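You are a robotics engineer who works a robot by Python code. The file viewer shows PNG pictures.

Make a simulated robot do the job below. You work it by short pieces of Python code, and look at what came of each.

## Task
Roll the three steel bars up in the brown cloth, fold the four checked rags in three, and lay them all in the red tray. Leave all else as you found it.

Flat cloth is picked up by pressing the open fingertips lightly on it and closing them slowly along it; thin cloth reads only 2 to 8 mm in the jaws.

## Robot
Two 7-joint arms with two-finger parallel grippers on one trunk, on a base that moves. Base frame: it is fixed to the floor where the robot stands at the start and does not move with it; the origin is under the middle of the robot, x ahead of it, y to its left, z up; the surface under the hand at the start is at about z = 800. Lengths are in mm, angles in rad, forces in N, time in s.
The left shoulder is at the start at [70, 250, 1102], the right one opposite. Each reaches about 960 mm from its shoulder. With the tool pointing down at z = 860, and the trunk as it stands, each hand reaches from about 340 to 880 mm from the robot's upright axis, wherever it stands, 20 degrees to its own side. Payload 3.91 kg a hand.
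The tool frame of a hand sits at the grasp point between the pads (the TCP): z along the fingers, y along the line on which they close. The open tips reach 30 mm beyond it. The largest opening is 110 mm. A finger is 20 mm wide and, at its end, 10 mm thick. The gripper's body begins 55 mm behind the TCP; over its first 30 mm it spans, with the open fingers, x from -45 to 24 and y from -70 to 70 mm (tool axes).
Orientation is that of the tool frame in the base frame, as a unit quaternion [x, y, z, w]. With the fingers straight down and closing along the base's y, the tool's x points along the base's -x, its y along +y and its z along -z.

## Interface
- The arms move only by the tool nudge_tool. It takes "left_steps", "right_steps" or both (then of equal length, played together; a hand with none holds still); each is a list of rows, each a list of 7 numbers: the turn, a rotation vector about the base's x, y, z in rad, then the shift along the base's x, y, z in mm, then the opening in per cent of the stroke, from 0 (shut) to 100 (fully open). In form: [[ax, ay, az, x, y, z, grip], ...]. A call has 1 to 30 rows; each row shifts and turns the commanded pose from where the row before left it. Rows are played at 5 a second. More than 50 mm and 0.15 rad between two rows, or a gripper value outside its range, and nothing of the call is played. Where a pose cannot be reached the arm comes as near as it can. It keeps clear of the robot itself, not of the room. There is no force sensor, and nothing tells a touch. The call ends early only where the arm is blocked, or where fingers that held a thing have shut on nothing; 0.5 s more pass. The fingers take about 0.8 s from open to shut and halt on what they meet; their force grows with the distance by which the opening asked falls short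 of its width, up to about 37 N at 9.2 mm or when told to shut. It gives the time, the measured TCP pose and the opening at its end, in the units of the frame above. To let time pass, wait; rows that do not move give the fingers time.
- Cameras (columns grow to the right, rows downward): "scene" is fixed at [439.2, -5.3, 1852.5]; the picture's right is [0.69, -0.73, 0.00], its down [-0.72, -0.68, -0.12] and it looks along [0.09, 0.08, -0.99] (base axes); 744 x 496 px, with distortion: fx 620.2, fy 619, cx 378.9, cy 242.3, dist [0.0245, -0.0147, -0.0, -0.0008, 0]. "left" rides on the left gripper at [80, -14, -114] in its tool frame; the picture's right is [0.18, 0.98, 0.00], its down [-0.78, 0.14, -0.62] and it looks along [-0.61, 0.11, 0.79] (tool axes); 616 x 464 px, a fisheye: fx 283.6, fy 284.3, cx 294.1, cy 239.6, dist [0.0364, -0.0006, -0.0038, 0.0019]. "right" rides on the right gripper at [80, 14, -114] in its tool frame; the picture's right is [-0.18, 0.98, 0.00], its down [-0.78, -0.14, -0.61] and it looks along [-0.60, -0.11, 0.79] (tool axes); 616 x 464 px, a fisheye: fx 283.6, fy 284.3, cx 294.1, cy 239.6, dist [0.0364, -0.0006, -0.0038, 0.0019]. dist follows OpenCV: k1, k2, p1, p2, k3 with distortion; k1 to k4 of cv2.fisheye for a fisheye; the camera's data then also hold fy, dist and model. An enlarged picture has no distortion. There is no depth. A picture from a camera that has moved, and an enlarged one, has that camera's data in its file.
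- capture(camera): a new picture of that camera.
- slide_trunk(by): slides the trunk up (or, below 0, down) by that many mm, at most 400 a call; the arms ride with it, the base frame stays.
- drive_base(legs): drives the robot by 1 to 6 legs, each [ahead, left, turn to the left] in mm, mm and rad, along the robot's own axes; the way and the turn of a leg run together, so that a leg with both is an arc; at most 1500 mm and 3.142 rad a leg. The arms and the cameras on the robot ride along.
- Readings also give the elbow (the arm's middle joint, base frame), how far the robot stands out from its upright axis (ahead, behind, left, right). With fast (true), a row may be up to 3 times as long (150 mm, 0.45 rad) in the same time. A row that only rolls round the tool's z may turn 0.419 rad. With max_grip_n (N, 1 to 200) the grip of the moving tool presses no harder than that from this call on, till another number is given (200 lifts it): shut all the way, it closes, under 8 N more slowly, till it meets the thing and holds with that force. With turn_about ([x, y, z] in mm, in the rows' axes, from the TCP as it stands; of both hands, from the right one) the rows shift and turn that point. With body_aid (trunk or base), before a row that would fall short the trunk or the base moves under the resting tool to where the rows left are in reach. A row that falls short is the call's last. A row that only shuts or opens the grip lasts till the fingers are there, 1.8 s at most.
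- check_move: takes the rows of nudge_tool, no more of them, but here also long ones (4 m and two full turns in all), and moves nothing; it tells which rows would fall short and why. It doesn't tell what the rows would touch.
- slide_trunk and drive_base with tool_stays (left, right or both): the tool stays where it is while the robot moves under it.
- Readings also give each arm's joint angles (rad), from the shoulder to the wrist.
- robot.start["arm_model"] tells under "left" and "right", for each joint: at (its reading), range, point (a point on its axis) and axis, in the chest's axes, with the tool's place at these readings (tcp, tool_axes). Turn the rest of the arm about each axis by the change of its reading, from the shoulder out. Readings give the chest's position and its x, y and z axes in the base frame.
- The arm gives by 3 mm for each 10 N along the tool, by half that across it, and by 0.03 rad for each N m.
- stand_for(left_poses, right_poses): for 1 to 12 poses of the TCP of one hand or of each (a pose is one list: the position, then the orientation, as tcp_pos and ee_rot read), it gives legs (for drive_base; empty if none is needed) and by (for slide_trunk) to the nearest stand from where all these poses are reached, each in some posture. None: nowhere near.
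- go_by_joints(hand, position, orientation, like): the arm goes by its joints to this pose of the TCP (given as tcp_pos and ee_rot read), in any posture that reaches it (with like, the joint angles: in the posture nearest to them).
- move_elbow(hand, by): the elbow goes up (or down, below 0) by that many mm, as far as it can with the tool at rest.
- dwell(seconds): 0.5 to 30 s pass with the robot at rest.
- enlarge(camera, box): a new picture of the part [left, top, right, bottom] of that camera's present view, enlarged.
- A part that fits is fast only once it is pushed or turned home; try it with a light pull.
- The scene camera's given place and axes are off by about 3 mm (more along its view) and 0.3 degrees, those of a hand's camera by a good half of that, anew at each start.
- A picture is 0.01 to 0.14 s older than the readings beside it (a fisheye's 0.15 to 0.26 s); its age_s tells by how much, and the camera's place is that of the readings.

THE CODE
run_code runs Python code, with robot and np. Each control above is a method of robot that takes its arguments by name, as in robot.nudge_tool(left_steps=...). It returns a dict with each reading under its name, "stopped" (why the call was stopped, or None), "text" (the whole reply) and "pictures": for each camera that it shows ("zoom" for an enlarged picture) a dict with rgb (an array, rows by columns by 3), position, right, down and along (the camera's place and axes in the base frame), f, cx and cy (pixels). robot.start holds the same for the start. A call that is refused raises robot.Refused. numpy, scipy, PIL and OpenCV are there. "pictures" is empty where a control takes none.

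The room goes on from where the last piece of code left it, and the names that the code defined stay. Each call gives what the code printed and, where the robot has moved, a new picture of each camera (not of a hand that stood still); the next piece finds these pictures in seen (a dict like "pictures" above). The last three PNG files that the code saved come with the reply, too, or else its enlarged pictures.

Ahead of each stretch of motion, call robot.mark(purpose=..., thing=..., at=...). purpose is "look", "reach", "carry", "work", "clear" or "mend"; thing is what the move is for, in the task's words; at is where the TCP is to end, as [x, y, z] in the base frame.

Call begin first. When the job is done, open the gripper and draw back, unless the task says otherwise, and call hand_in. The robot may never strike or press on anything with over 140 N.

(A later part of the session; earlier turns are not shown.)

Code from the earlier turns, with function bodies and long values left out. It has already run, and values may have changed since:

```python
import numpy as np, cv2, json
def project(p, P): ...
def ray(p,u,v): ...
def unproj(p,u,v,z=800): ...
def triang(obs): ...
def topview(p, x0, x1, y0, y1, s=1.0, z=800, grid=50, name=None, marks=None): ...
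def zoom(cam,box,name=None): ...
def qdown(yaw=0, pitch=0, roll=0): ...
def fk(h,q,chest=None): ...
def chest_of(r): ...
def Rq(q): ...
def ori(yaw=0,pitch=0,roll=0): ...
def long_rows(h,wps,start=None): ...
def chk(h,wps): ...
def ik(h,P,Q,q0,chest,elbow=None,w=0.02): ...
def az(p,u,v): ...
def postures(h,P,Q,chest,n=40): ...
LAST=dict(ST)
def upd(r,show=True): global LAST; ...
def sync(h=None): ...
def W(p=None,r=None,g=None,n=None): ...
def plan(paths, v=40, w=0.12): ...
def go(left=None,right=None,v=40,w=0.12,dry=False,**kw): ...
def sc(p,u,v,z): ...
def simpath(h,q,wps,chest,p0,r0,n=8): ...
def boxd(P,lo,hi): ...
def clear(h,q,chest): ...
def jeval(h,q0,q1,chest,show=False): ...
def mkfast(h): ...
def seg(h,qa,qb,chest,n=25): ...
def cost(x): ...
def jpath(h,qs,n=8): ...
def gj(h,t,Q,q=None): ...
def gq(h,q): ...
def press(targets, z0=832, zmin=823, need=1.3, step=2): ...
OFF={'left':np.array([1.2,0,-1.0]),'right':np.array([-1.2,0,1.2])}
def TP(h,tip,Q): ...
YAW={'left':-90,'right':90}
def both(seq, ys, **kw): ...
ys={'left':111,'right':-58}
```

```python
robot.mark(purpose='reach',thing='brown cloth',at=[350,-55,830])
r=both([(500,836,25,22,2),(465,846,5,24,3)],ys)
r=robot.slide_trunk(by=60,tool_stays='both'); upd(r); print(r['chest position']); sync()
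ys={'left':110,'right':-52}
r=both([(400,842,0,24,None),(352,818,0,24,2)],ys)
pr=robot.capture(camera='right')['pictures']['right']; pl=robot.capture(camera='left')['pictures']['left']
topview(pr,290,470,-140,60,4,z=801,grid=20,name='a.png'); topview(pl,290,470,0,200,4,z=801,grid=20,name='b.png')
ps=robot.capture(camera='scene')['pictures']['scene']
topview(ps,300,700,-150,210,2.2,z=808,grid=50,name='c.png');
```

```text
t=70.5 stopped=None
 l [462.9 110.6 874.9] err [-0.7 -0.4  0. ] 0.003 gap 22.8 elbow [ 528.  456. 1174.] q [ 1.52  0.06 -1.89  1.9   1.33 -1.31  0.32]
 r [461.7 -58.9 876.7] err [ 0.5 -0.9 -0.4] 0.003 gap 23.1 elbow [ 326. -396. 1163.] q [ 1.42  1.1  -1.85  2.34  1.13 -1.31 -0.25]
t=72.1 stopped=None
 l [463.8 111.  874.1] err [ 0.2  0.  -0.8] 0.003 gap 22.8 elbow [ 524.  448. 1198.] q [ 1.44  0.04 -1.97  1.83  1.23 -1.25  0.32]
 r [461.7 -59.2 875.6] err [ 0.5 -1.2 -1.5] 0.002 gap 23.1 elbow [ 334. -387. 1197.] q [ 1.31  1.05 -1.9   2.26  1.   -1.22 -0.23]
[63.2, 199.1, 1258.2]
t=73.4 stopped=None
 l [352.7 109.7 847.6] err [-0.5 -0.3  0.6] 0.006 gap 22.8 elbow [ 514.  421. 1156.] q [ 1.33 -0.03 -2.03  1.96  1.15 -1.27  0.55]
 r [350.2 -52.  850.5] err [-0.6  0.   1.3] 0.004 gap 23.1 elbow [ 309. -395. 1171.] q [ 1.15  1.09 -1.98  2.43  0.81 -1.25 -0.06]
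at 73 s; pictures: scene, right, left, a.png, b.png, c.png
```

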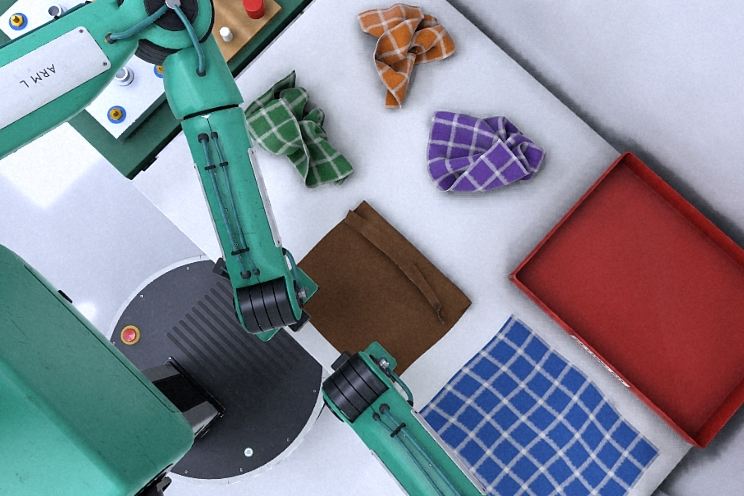

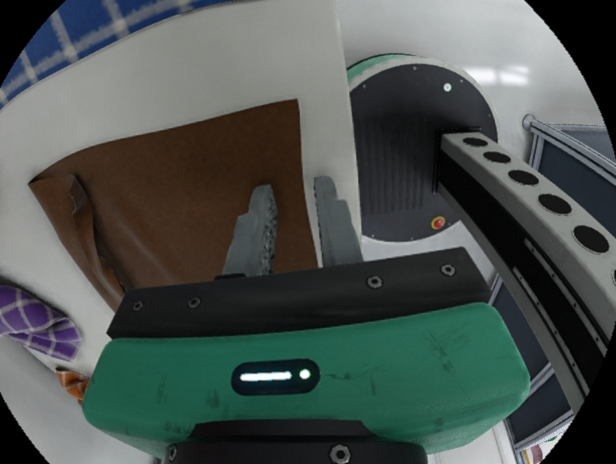

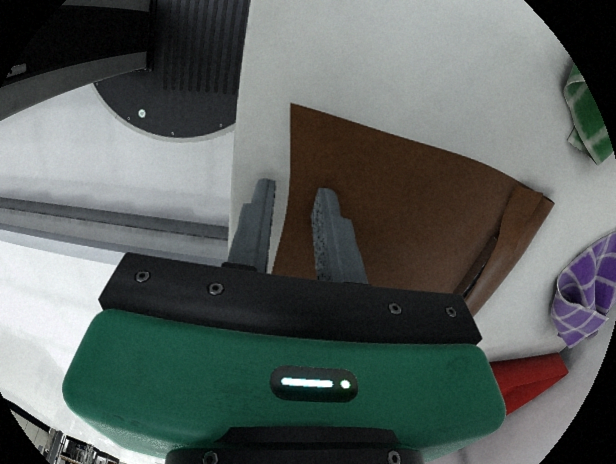

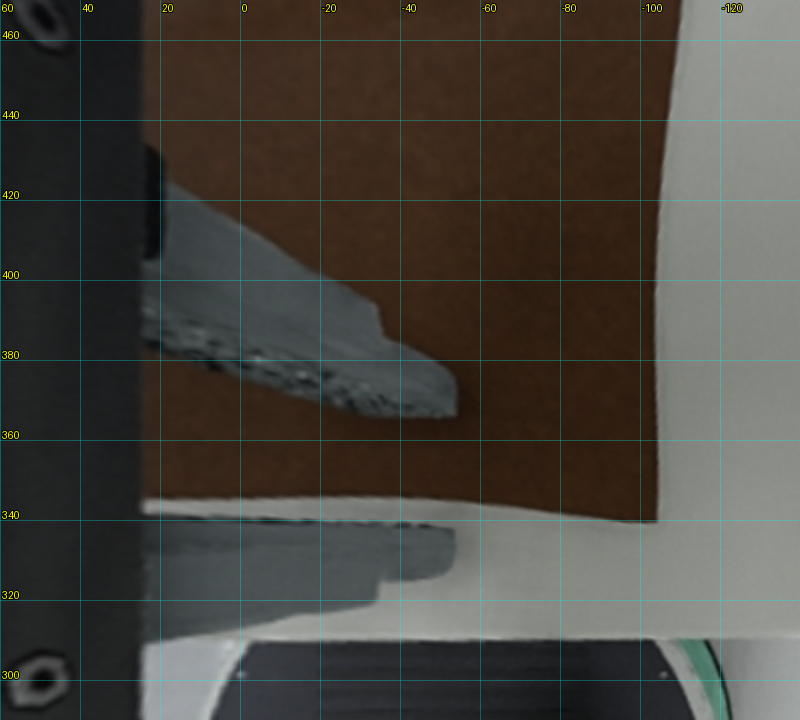

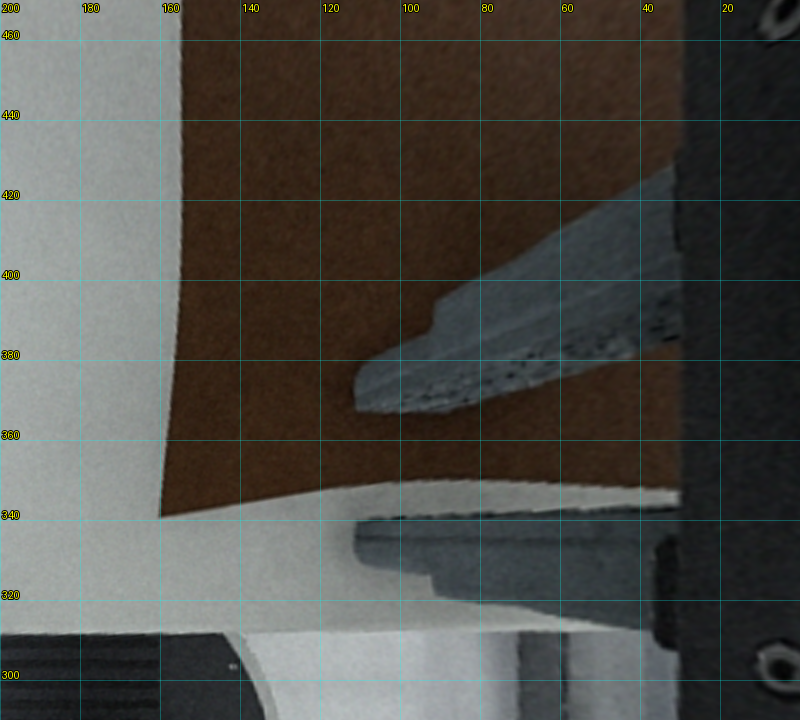

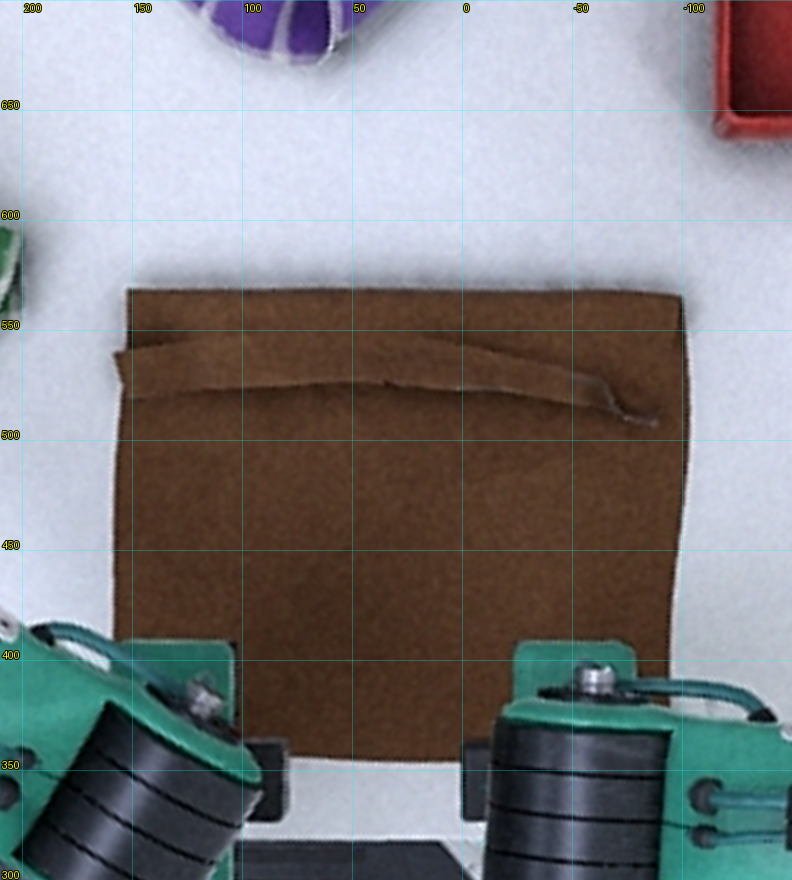

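```python
print(press({'left':(363,110),'right':(360,-52)},z0=828.5,need=1.5,step=1.5))
zl,zr=[LAST[h+'_tcp_pos'][2]-2.3 for h in('left','right')]
robot.mark(purpose='work',thing='brown cloth',at=[664,-52,852])
r=go(left=[W([372.5,110,zl],None,4,n=5),W(None,None,0,n=1)],right=[W([369.5,-52,zr],None,4,n=5),W(None,None,0,n=1)])
r=both([(378,830,0,None,3)],ys)
zoom('left',[200,70,420,270],'a.png'); zoom('right',[180,70,400,270],'b.png');
```

```text
t=74.3 stopped=None
 l [361.6 109.8 829.5] err [-1.4 -0.2  1. ] 0.004 gap 22.8 elbow [ 512.  424. 1147.] q [ 1.31 -0.02 -2.05  1.92  1.14 -1.24  0.51]
 r [359.2 -51.8 831.7] err [-0.8  0.2  3.2] 0.003 gap 23.1 elbow [ 317. -390. 1166.] q [ 1.15  1.07 -2.    2.37  0.8  -1.21 -0.07]
t=74.7 stopped=None
 l [361.8 109.7 829.4] err [-1.2 -0.3  2.4] 0.004 gap 22.8 elbow [ 512.  424. 1147.] q [ 1.31 -0.02 -2.05  1.92  1.14 -1.24  0.51]
 r [359.3 -51.9 831.7] err [-0.7  0.1  3.2] 0.003 gap 23.1 elbow [ 317. -390. 1166.] q [ 1.15  1.07 -2.    2.37  0.81 -1.21 -0.07]
{'left': 2.3999999999999773, 'right': 3.2000000000000455}
t=76.8 stopped=None
 l [371.6 109.2 829.5] err [-0.9 -0.8  2.4] 0.009 gap 1.5 elbow [ 513.  428. 1149.] q [ 1.31 -0.01 -2.04  1.9   1.15 -1.23  0.47]
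 r [369.1 -51.2 831.9] err [-0.4  0.8  2.5] 0.004 gap 1.8 elbow [ 320. -389. 1168.] q [ 1.16  1.06 -1.99  2.35  0.83 -1.2  -0.09]
t=77.9 stopped=None
 l [378.6 109.  859.1] err [-0.6 -1.   0.1] 0.009 gap 1.5 elbow [ 519.  432. 1171.] q [ 1.37 -0.   -2.    1.94  1.21 -1.25  0.47]
 r [376.3 -51.7 862. ] err [-0.5  0.3  0.8] 0.004 gap 1.8 elbow [ 317. -394. 1182.] q [ 1.22  1.09 -1.96  2.4   0.91 -1.25 -0.11]
at 78 s; pictures: scene, right, left, a.png, b.png
```

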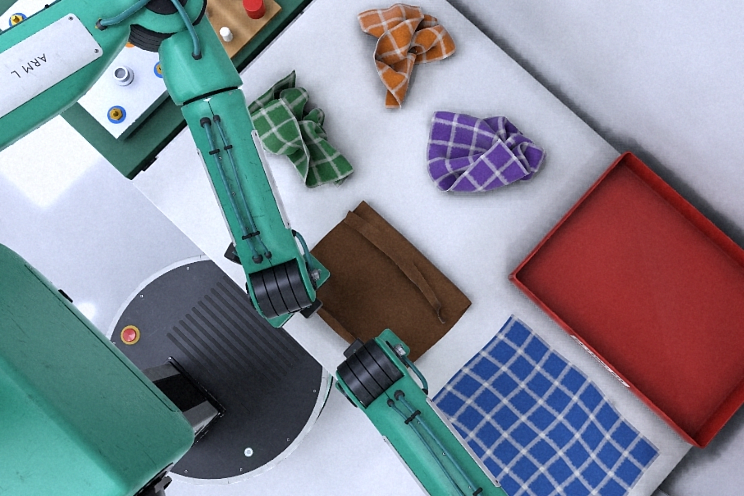

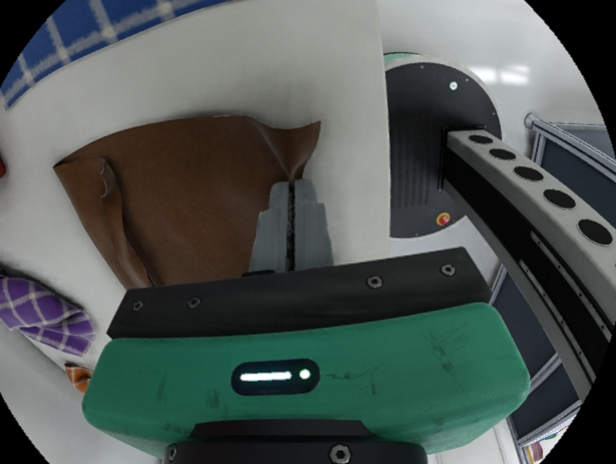

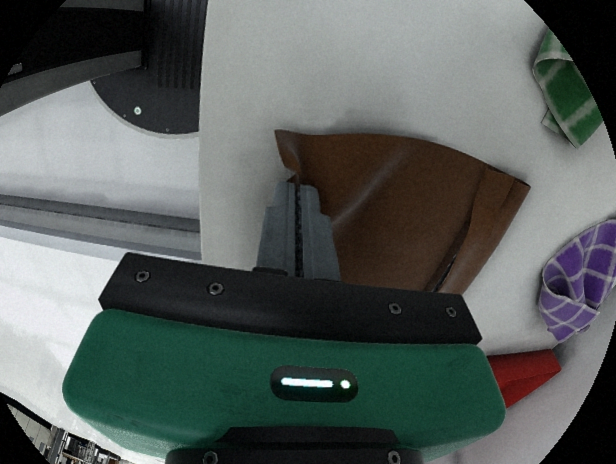

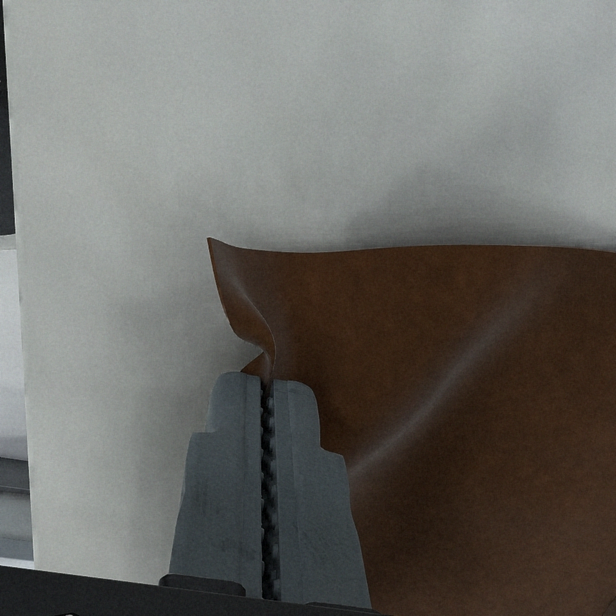

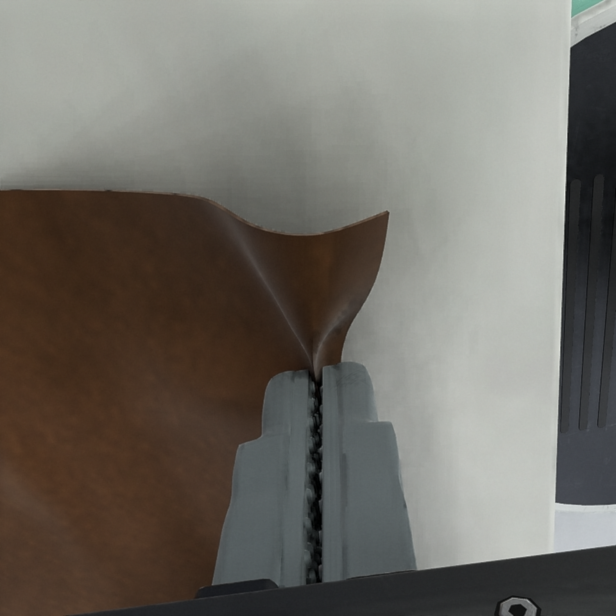

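```python
seq=[]
for a,pt in [(32,-2),(52,-5),(72,-8),(92,-11),(112,-14),(132,-17),(152,-20)]:
    a=np.radians(a); c,rad=((520.5,801),145) if a<=np.pi/2 else ((520.5,814),133)
    seq.append((c[0]-rad*np.cos(a),c[1]+rad*np.sin(a),pt,None,2))
seq+=[(650,848,-22,None,2),(653,820,-22,None,2)]
r=both(seq,ys)
zoom('left',[120,40,420,270],'a.png'); zoom('right',[180,40,480,270],'b.png'); zoom('scene',[320,150,520,360],'c.png');
```

```text
t=82.9 stopped=None
 l [665.4 109.9 846.3] err [-0.  -0.1 -0.5] 0.005 gap 1.2 elbow [ 504.  381. 1139.] q [ 1.27 -0.13 -1.74  0.76  1.76 -1.5  -0.7 ]
 r [663.  -51.4 850.3] err [-0.   0.6  1.3] 0.007 gap 1.8 elbow [ 458. -260. 1171.] q [ 1.32  0.61 -1.77  1.28  1.71 -1.48 -0.91]
at 83 s; pictures: scene, right, left, a.png, b.png, c.png
```

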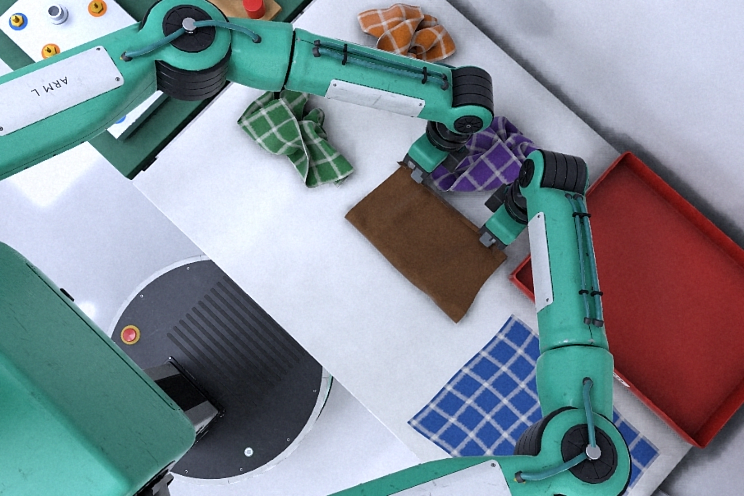

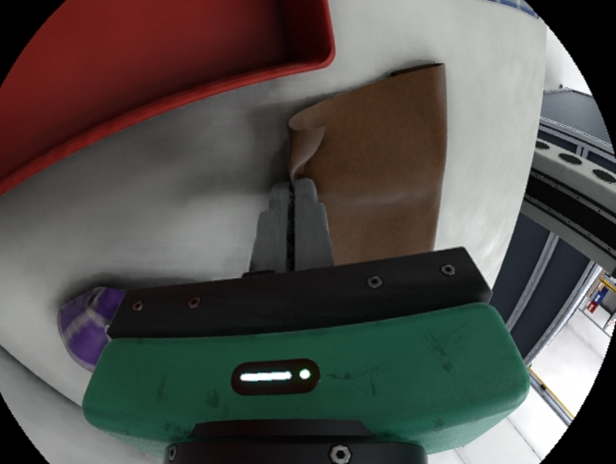

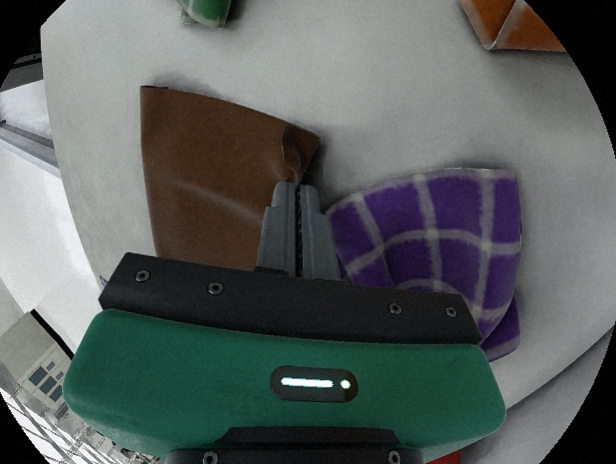

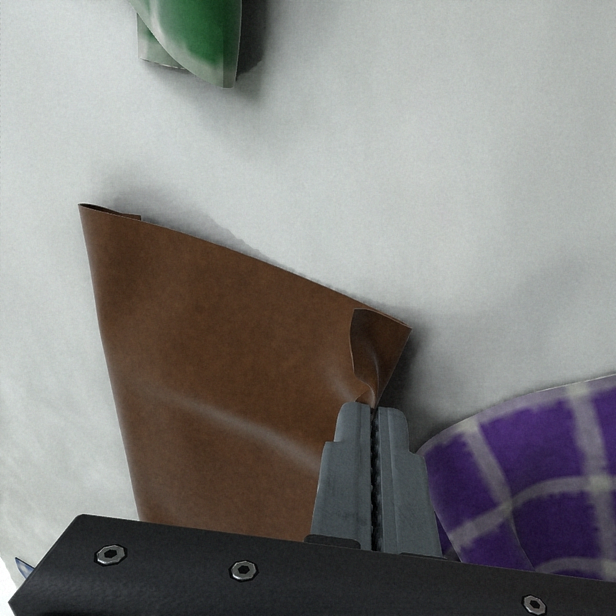

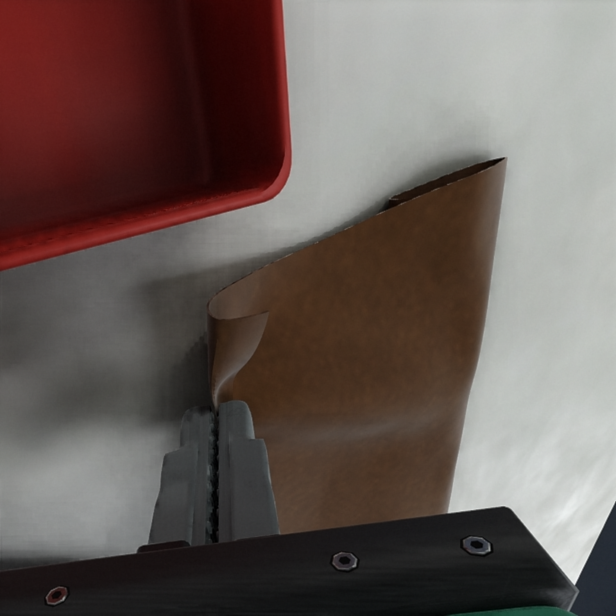

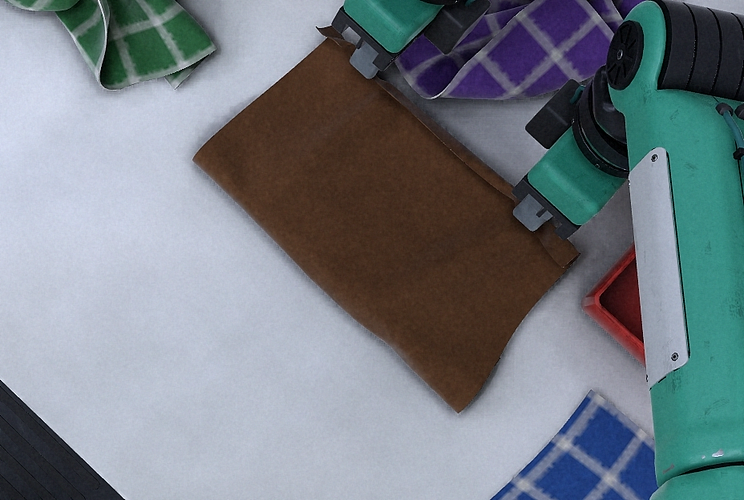

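```python
robot.mark(purpose='reach',thing='brown cloth with the bars',at=[540,25,833])
r=go(left=[W(TP('left',[648,110,812],ori(-90,-20)),ori(-90,-20),None,n=2),W(None,None,16,n=1),W([672,115,890],ori(-90,-10),22,n=3),W([600,200,915],ori(-90),24),W([545,240,905],None,None,n=3)],
     right=[W(TP('right',[648,-52,812],ori(90,-20)),ori(90,-20),None,n=2),W(None,None,16,n=1),W([672,-52,890],ori(90,-10),22,n=3),W([600,-10,890],ori(90),50),W([540,25,866],None,62,n=3)])
pr=robot.capture(camera='right')['pictures']['right']; pl=robot.capture(camera='left')['pictures']['left']
topview(pr,480,700,-140,140,3.5,z=812,grid=20,name='a.png'); topview(pl,480,700,-100,200,3.2,z=808,grid=20,name='b.png');
```

```text
t=85.9 stopped=None
 l [545.1 240.2 904.9] err [ 0.1  0.2 -0.1] 0.006 gap 23.4 elbow [ 503.  588. 1224.] q [ 1.5   0.39 -1.92  1.87  1.38 -1.22 -0.05]
 r [539.5  25.9 867.3] err [-0.5  0.9  1.3] 0.006 gap 61.8 elbow [ 427. -306. 1184.] q [ 1.34  0.74 -1.85  1.97  1.22 -1.25 -0.26]
at 86 s; pictures: scene, right, left, a.png, b.png
```

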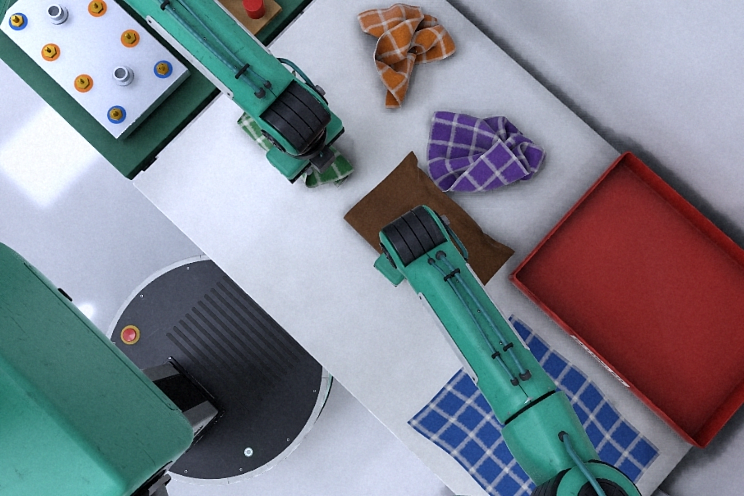

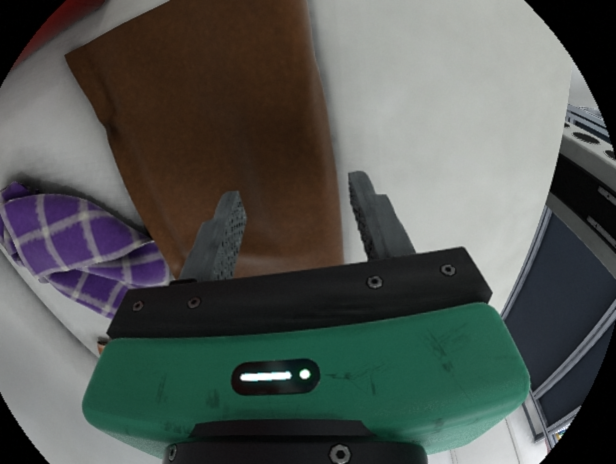

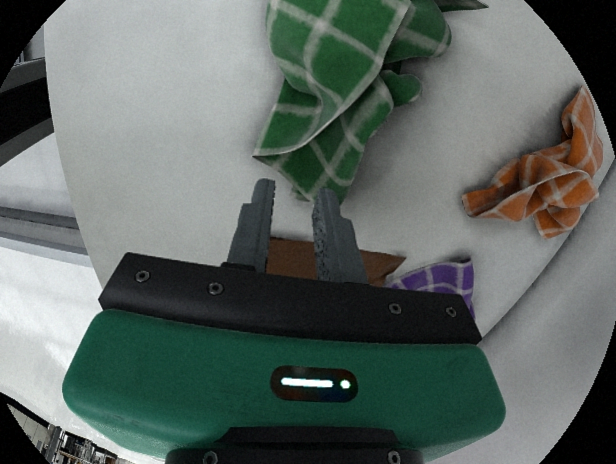

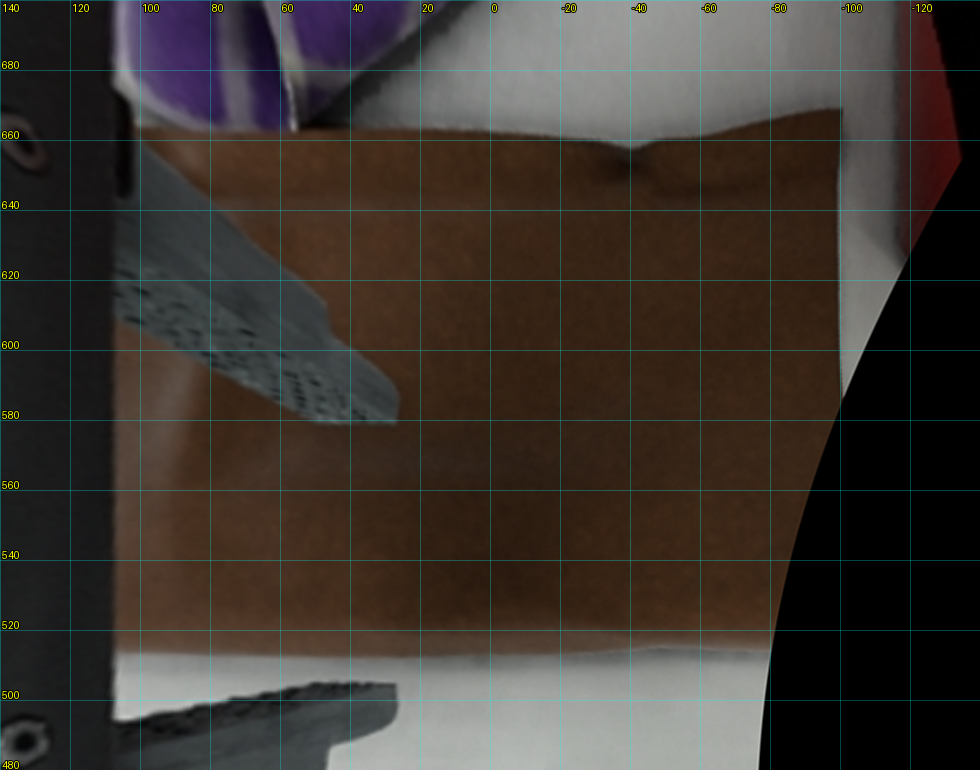

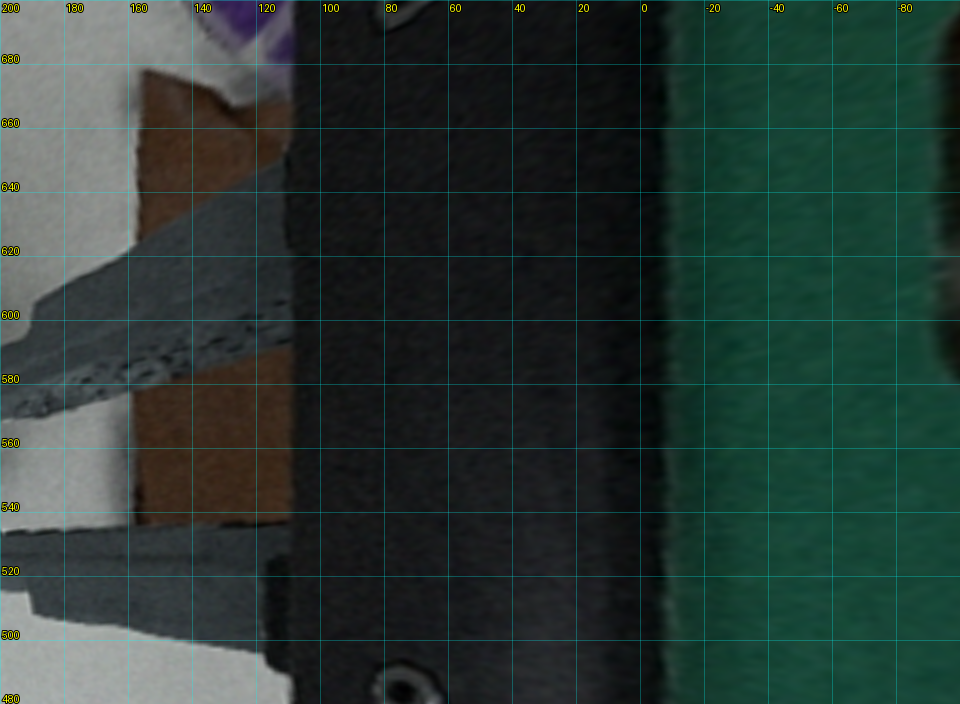

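```python
r=go(right=[W([538,24,833.5],n=3)])
r=go(right=[W(None,None,38,n=2),W(None,None,0,n=1)])
assert 34<LAST['right_finger_gap']<52
robot.mark(purpose='work',thing='brown cloth with the bars',at=[555,24,836])
r=go(right=[W([530,24,860],n=3),W([480,24,925],n=4),W([445,24,952],n=3)])
zoom('right',[150,0,470,280],'a.png'); zoom('left',[100,100,400,300],'b.png'); zoom('scene',[280,170,500,400],'c.png');
```

```text
t=86.8 stopped=None
 l [545.4 240.2 904.9] err [ 0.4  0.2 -0.1] 0.006 gap 23.4 elbow [ 503.  588. 1224.] q [ 1.5   0.39 -1.92  1.87  1.38 -1.22 -0.05]
 r [537.8  24.7 834.5] err [-0.2  0.7  1. ] 0.003 gap 61.8 elbow [ 428. -300. 1170.] q [ 1.3   0.73 -1.89  1.93  1.18 -1.19 -0.26]
t=89.3 stopped=None
 l [545.6 240.  904.9] err [ 0.6  0.  -0.1] 0.006 gap 23.4 elbow [ 503.  588. 1224.] q [ 1.5   0.39 -1.92  1.87  1.38 -1.22 -0.05]
 r [537.9  24.5 834.2] err [-0.1  0.5  0.7] 0.003 gap 36.0 elbow [ 428. -300. 1170.] q [ 1.3   0.73 -1.88  1.93  1.18 -1.19 -0.26]
t=92.4 stopped=None
 l [545.5 239.9 904.9] err [ 0.5 -0.1 -0.1] 0.006 gap 23.4 elbow [ 503.  588. 1224.] q [ 1.5   0.39 -1.92  1.87  1.38 -1.22 -0.05]
 r [444.6  24.5 953. ] err [-0.4  0.5  1. ] 0.003 gap 36.0 elbow [ 406. -336. 1219.] q [ 1.44  0.85 -1.82  2.34  1.26 -1.39 -0.04]
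at 93 s; pictures: scene, right, a.png, b.png, c.png
```

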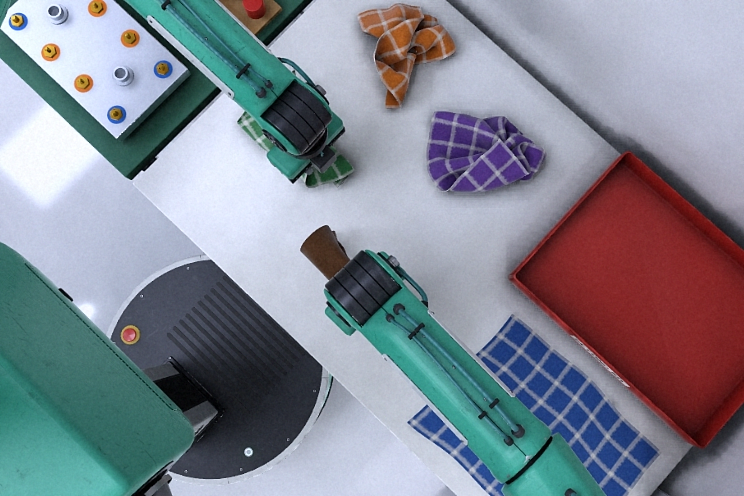

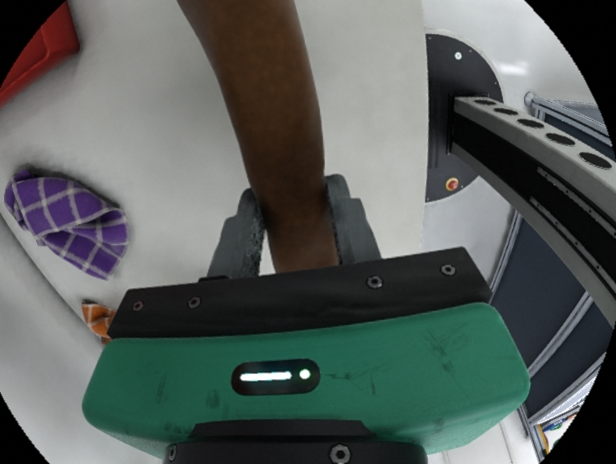

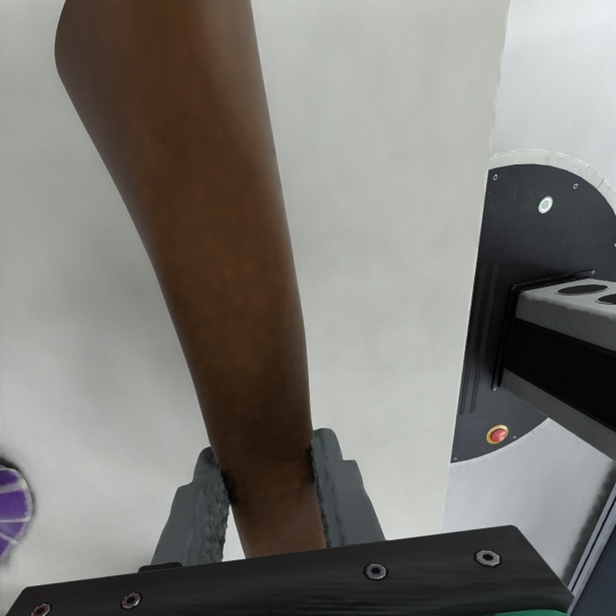

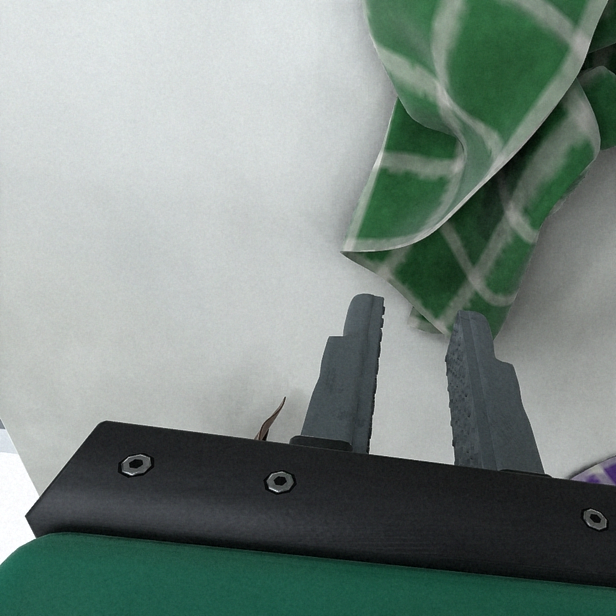

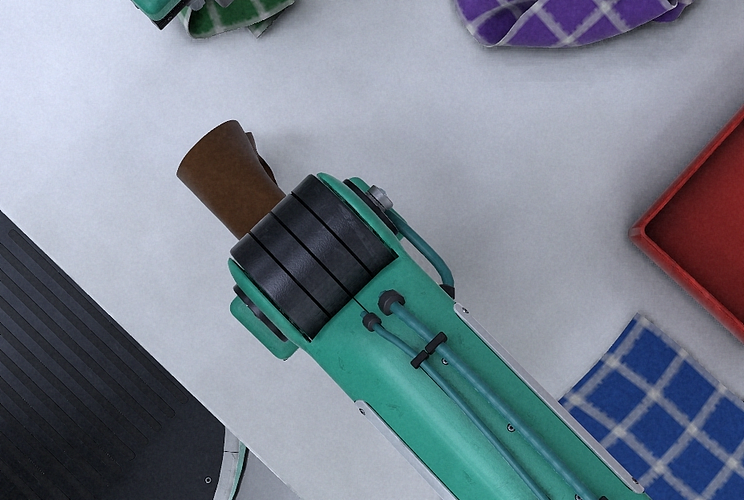

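```python
r=go(right=[W([462,24,932],n=2),W([520,24,875],n=5),W([560,24,843],n=3),W([564,24,834.5],n=2)])
zoom('right',[150,0,470,280],'a.png'); zoom('scene',[300,150,520,380],'c.png');
```

```text
t=99.2 stopped=None
 l [545.5 240.1 904.9] err [ 0.5  0.1 -0.1] 0.006 gap 23.4 elbow [ 503.  588. 1224.] q [ 1.5   0.39 -1.92  1.87  1.38 -1.23 -0.05]
 r [563.6  25.2 835.8] err [-0.4  1.2  1.3] 0.002 gap 36.0 elbow [ 435. -292. 1171.] q [ 1.31  0.7  -1.87  1.86  1.22 -1.2  -0.32]
at 100 s; pictures: scene, right, a.png, c.png
```

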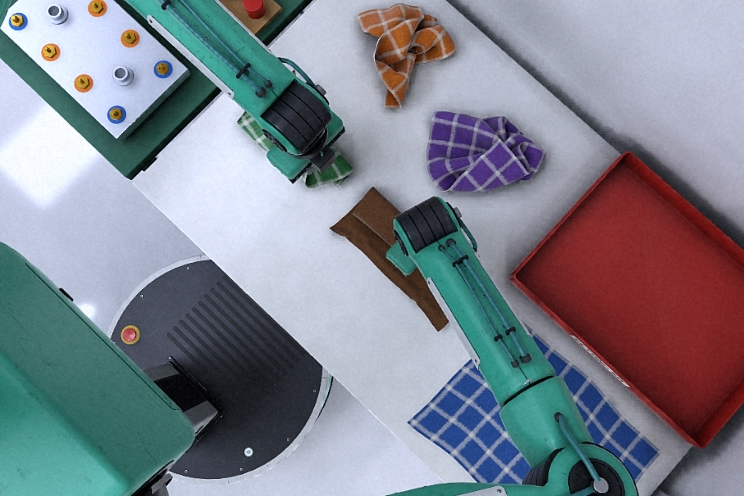

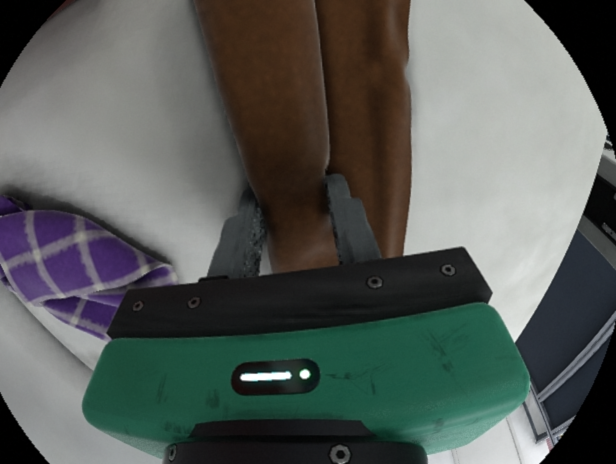

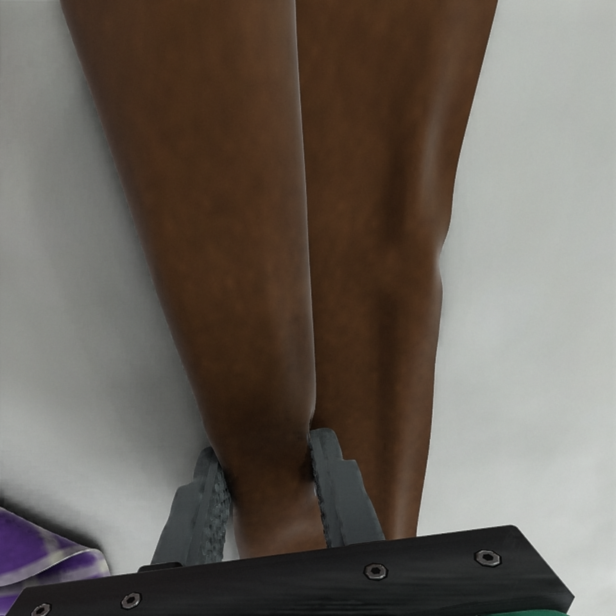

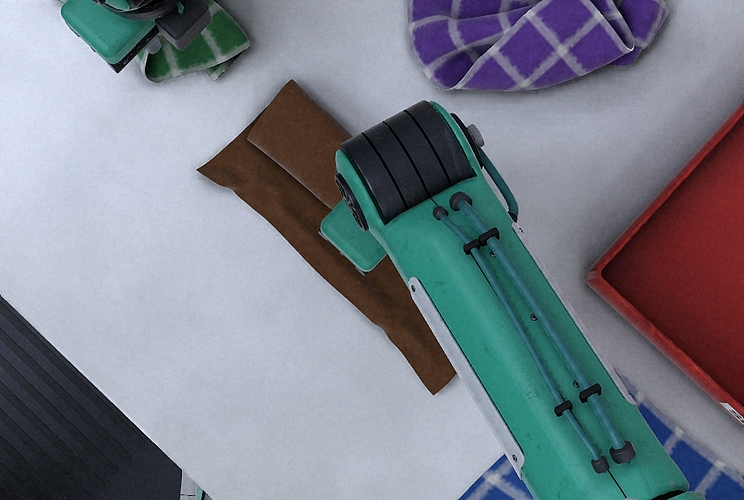

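```python
robot.mark(purpose='reach',thing='brown cloth',at=[514,-48,830])
r=go(right=[W(None,None,40,n=1),W(None,None,50,n=1),W([562,24,868],None,50,n=2),W([525,-38,868],None,24),W([514,-48,852],None,21,n=2)],
     left=[W(n=1),W(n=1),W([540,225,900],n=2),W([520,125,872],None,22),W([514,108,852],None,21,n=2)])
pr=robot.capture(camera='right')['pictures']['right']; pl=robot.capture(camera='left')['pictures']['left']
topview(pr,460,630,-140,60,4,z=802,grid=20,name='a.png'); topview(pl,460,630,0,200,4,z=802,grid=20,name='b.png')
zoom('scene',[300,150,520,380],'c.png');
```

```text
t=102.7 stopped=None
 l [513.8 107.3 851.4] err [-0.2 -0.7 -0.6] 0.004 gap 20.4 elbow [ 519.  458. 1170.] q [ 1.36  0.06 -1.92  1.64  1.32 -1.23  0.08]
 r [514.3 -46.6 853.4] err [0.3 1.4 1.4] 0.005 gap 21.3 elbow [ 376. -357. 1192.] q [ 1.33  0.93 -1.9   2.04  1.18 -1.19 -0.35]
at 103 s; pictures: scene, right, left, a.png, b.png, c.png
```

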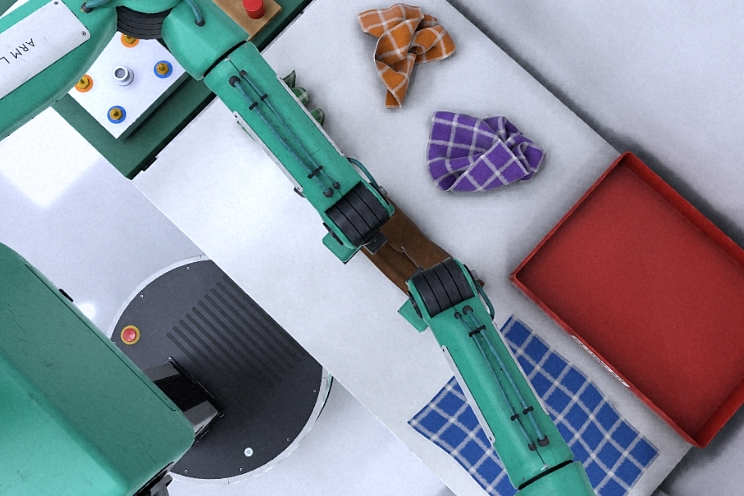

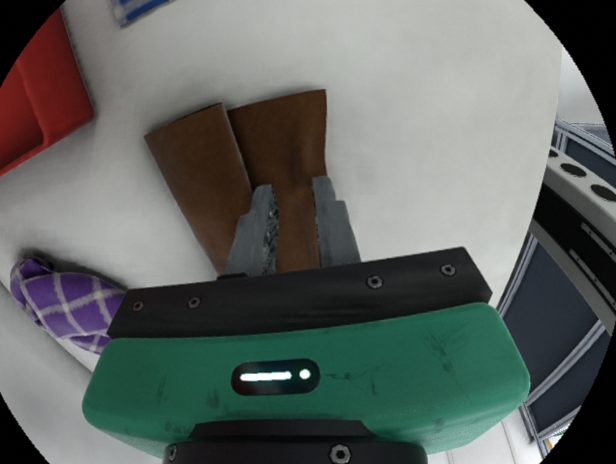

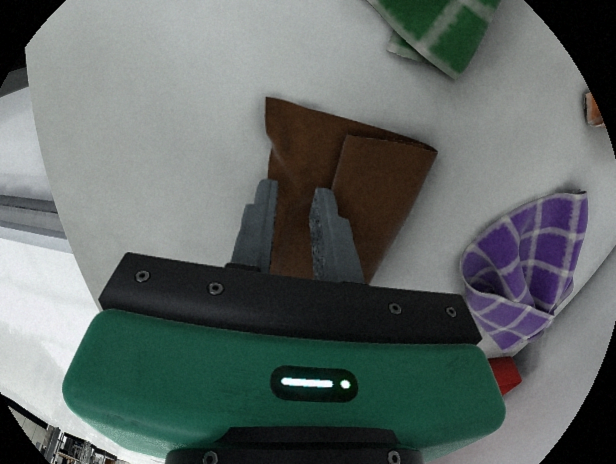

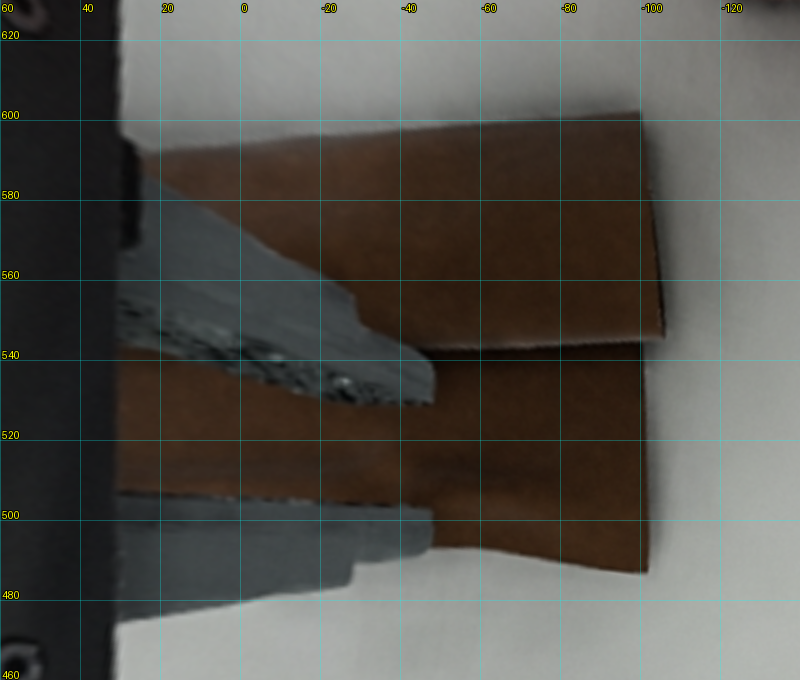

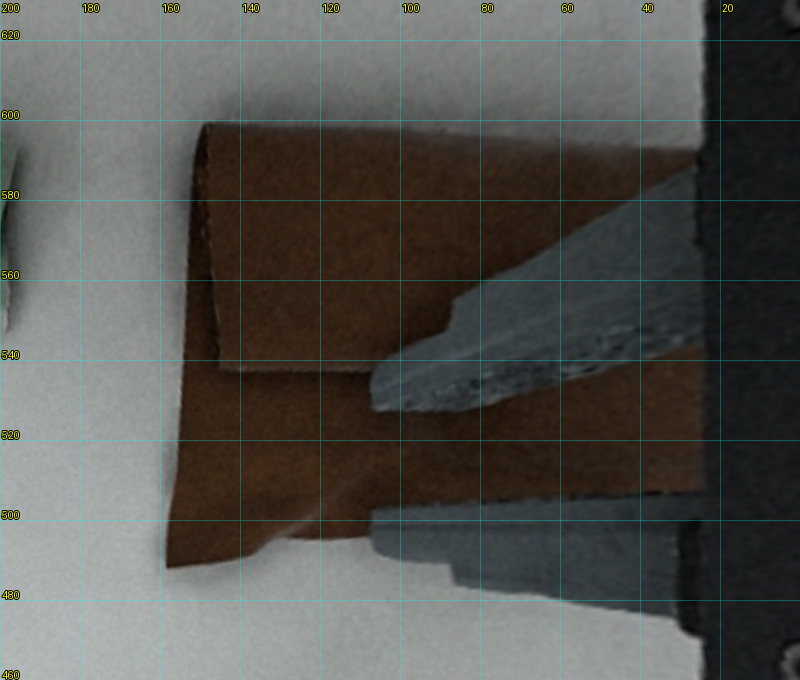

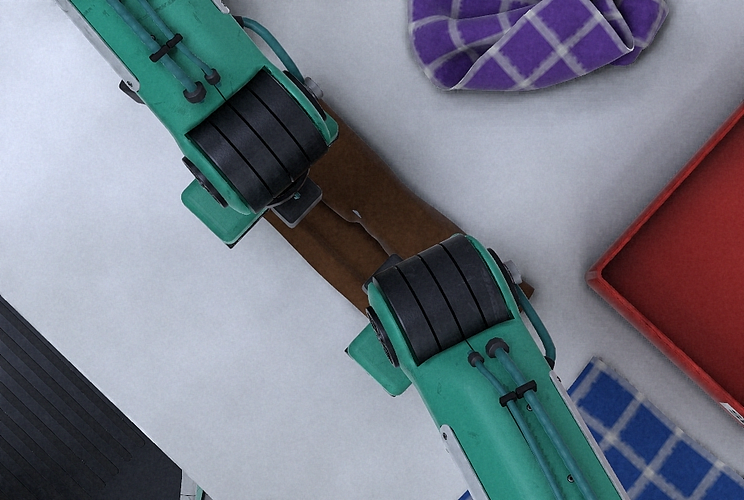

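```python
ys={'left':108,'right':-50}
print(press({'left':(509,108),'right':(506.5,-50)},z0=827.8,need=1.3,step=1.5))
zl,zr=[LAST[h+'_tcp_pos'][2]-2.3 for h in('left','right')]
robot.mark(purpose='work',thing='brown cloth',at=[575,-50,850])
r=go(left=[W([517.5,108,zl],None,4,n=5),W(None,None,0,n=1)],right=[W([515,-50,zr],None,4,n=5),W(None,None,0,n=1)])
r=both([(521,814,-3,None,2),(531,825,-12,None,2),(545,830,-22,None,2),(556,827,-30,None,2),(559,824,-33,None,1)],ys)
zoom('left',[150,60,420,270],'a.png'); zoom('right',[180,60,450,270],'b.png'); zoom('scene',[320,150,520,360],'c.png');
```

```text
t=103.8 stopped=None
 l [508.8 107.6 829.3] err [-0.2 -0.4  1.5] 0.004 gap 20.4 elbow [ 516.  453. 1160.] q [ 1.34  0.05 -1.95  1.61  1.3  -1.2   0.09]
 r [507.6 -48.9 831.7] err [1.1 1.1 3.9] 0.003 gap 21.3 elbow [ 374. -356. 1183.] q [ 1.29  0.92 -1.92  2.02  1.13 -1.15 -0.34]
{'left': 1.5, 'right': 3.900000000000091}
t=106.3 stopped=None
 l [516.9 107.2 829.2] err [-0.6 -0.8  2.2] 0.007 gap 1.8 elbow [ 516.  453. 1159.] q [ 1.34  0.05 -1.94  1.59  1.3  -1.2   0.07]
 r [515.5 -49.4 831.9] err [0.5 0.6 2.5] 0.005 gap 1.5 elbow [ 376. -354. 1182.] q [ 1.29  0.92 -1.91  2.    1.15 -1.15 -0.36]
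t=108.7 stopped=None
 l [575.8 107.6 848. ] err [-0.7 -0.4 -0.2] 0.007 gap 1.8 elbow [ 505.  418. 1126.] q [ 1.24 -0.03 -1.75  1.03  1.87 -1.53 -0.53]
 r [573.9 -49.3 851.1] err [-0.2  0.7  0.7] 0.004 gap 1.5 elbow [ 440. -287. 1174.] q [ 1.32  0.68 -1.84  1.48  1.83 -1.53 -0.82]
at 109 s; pictures: scene, right, left, a.png, b.png, c.png
```

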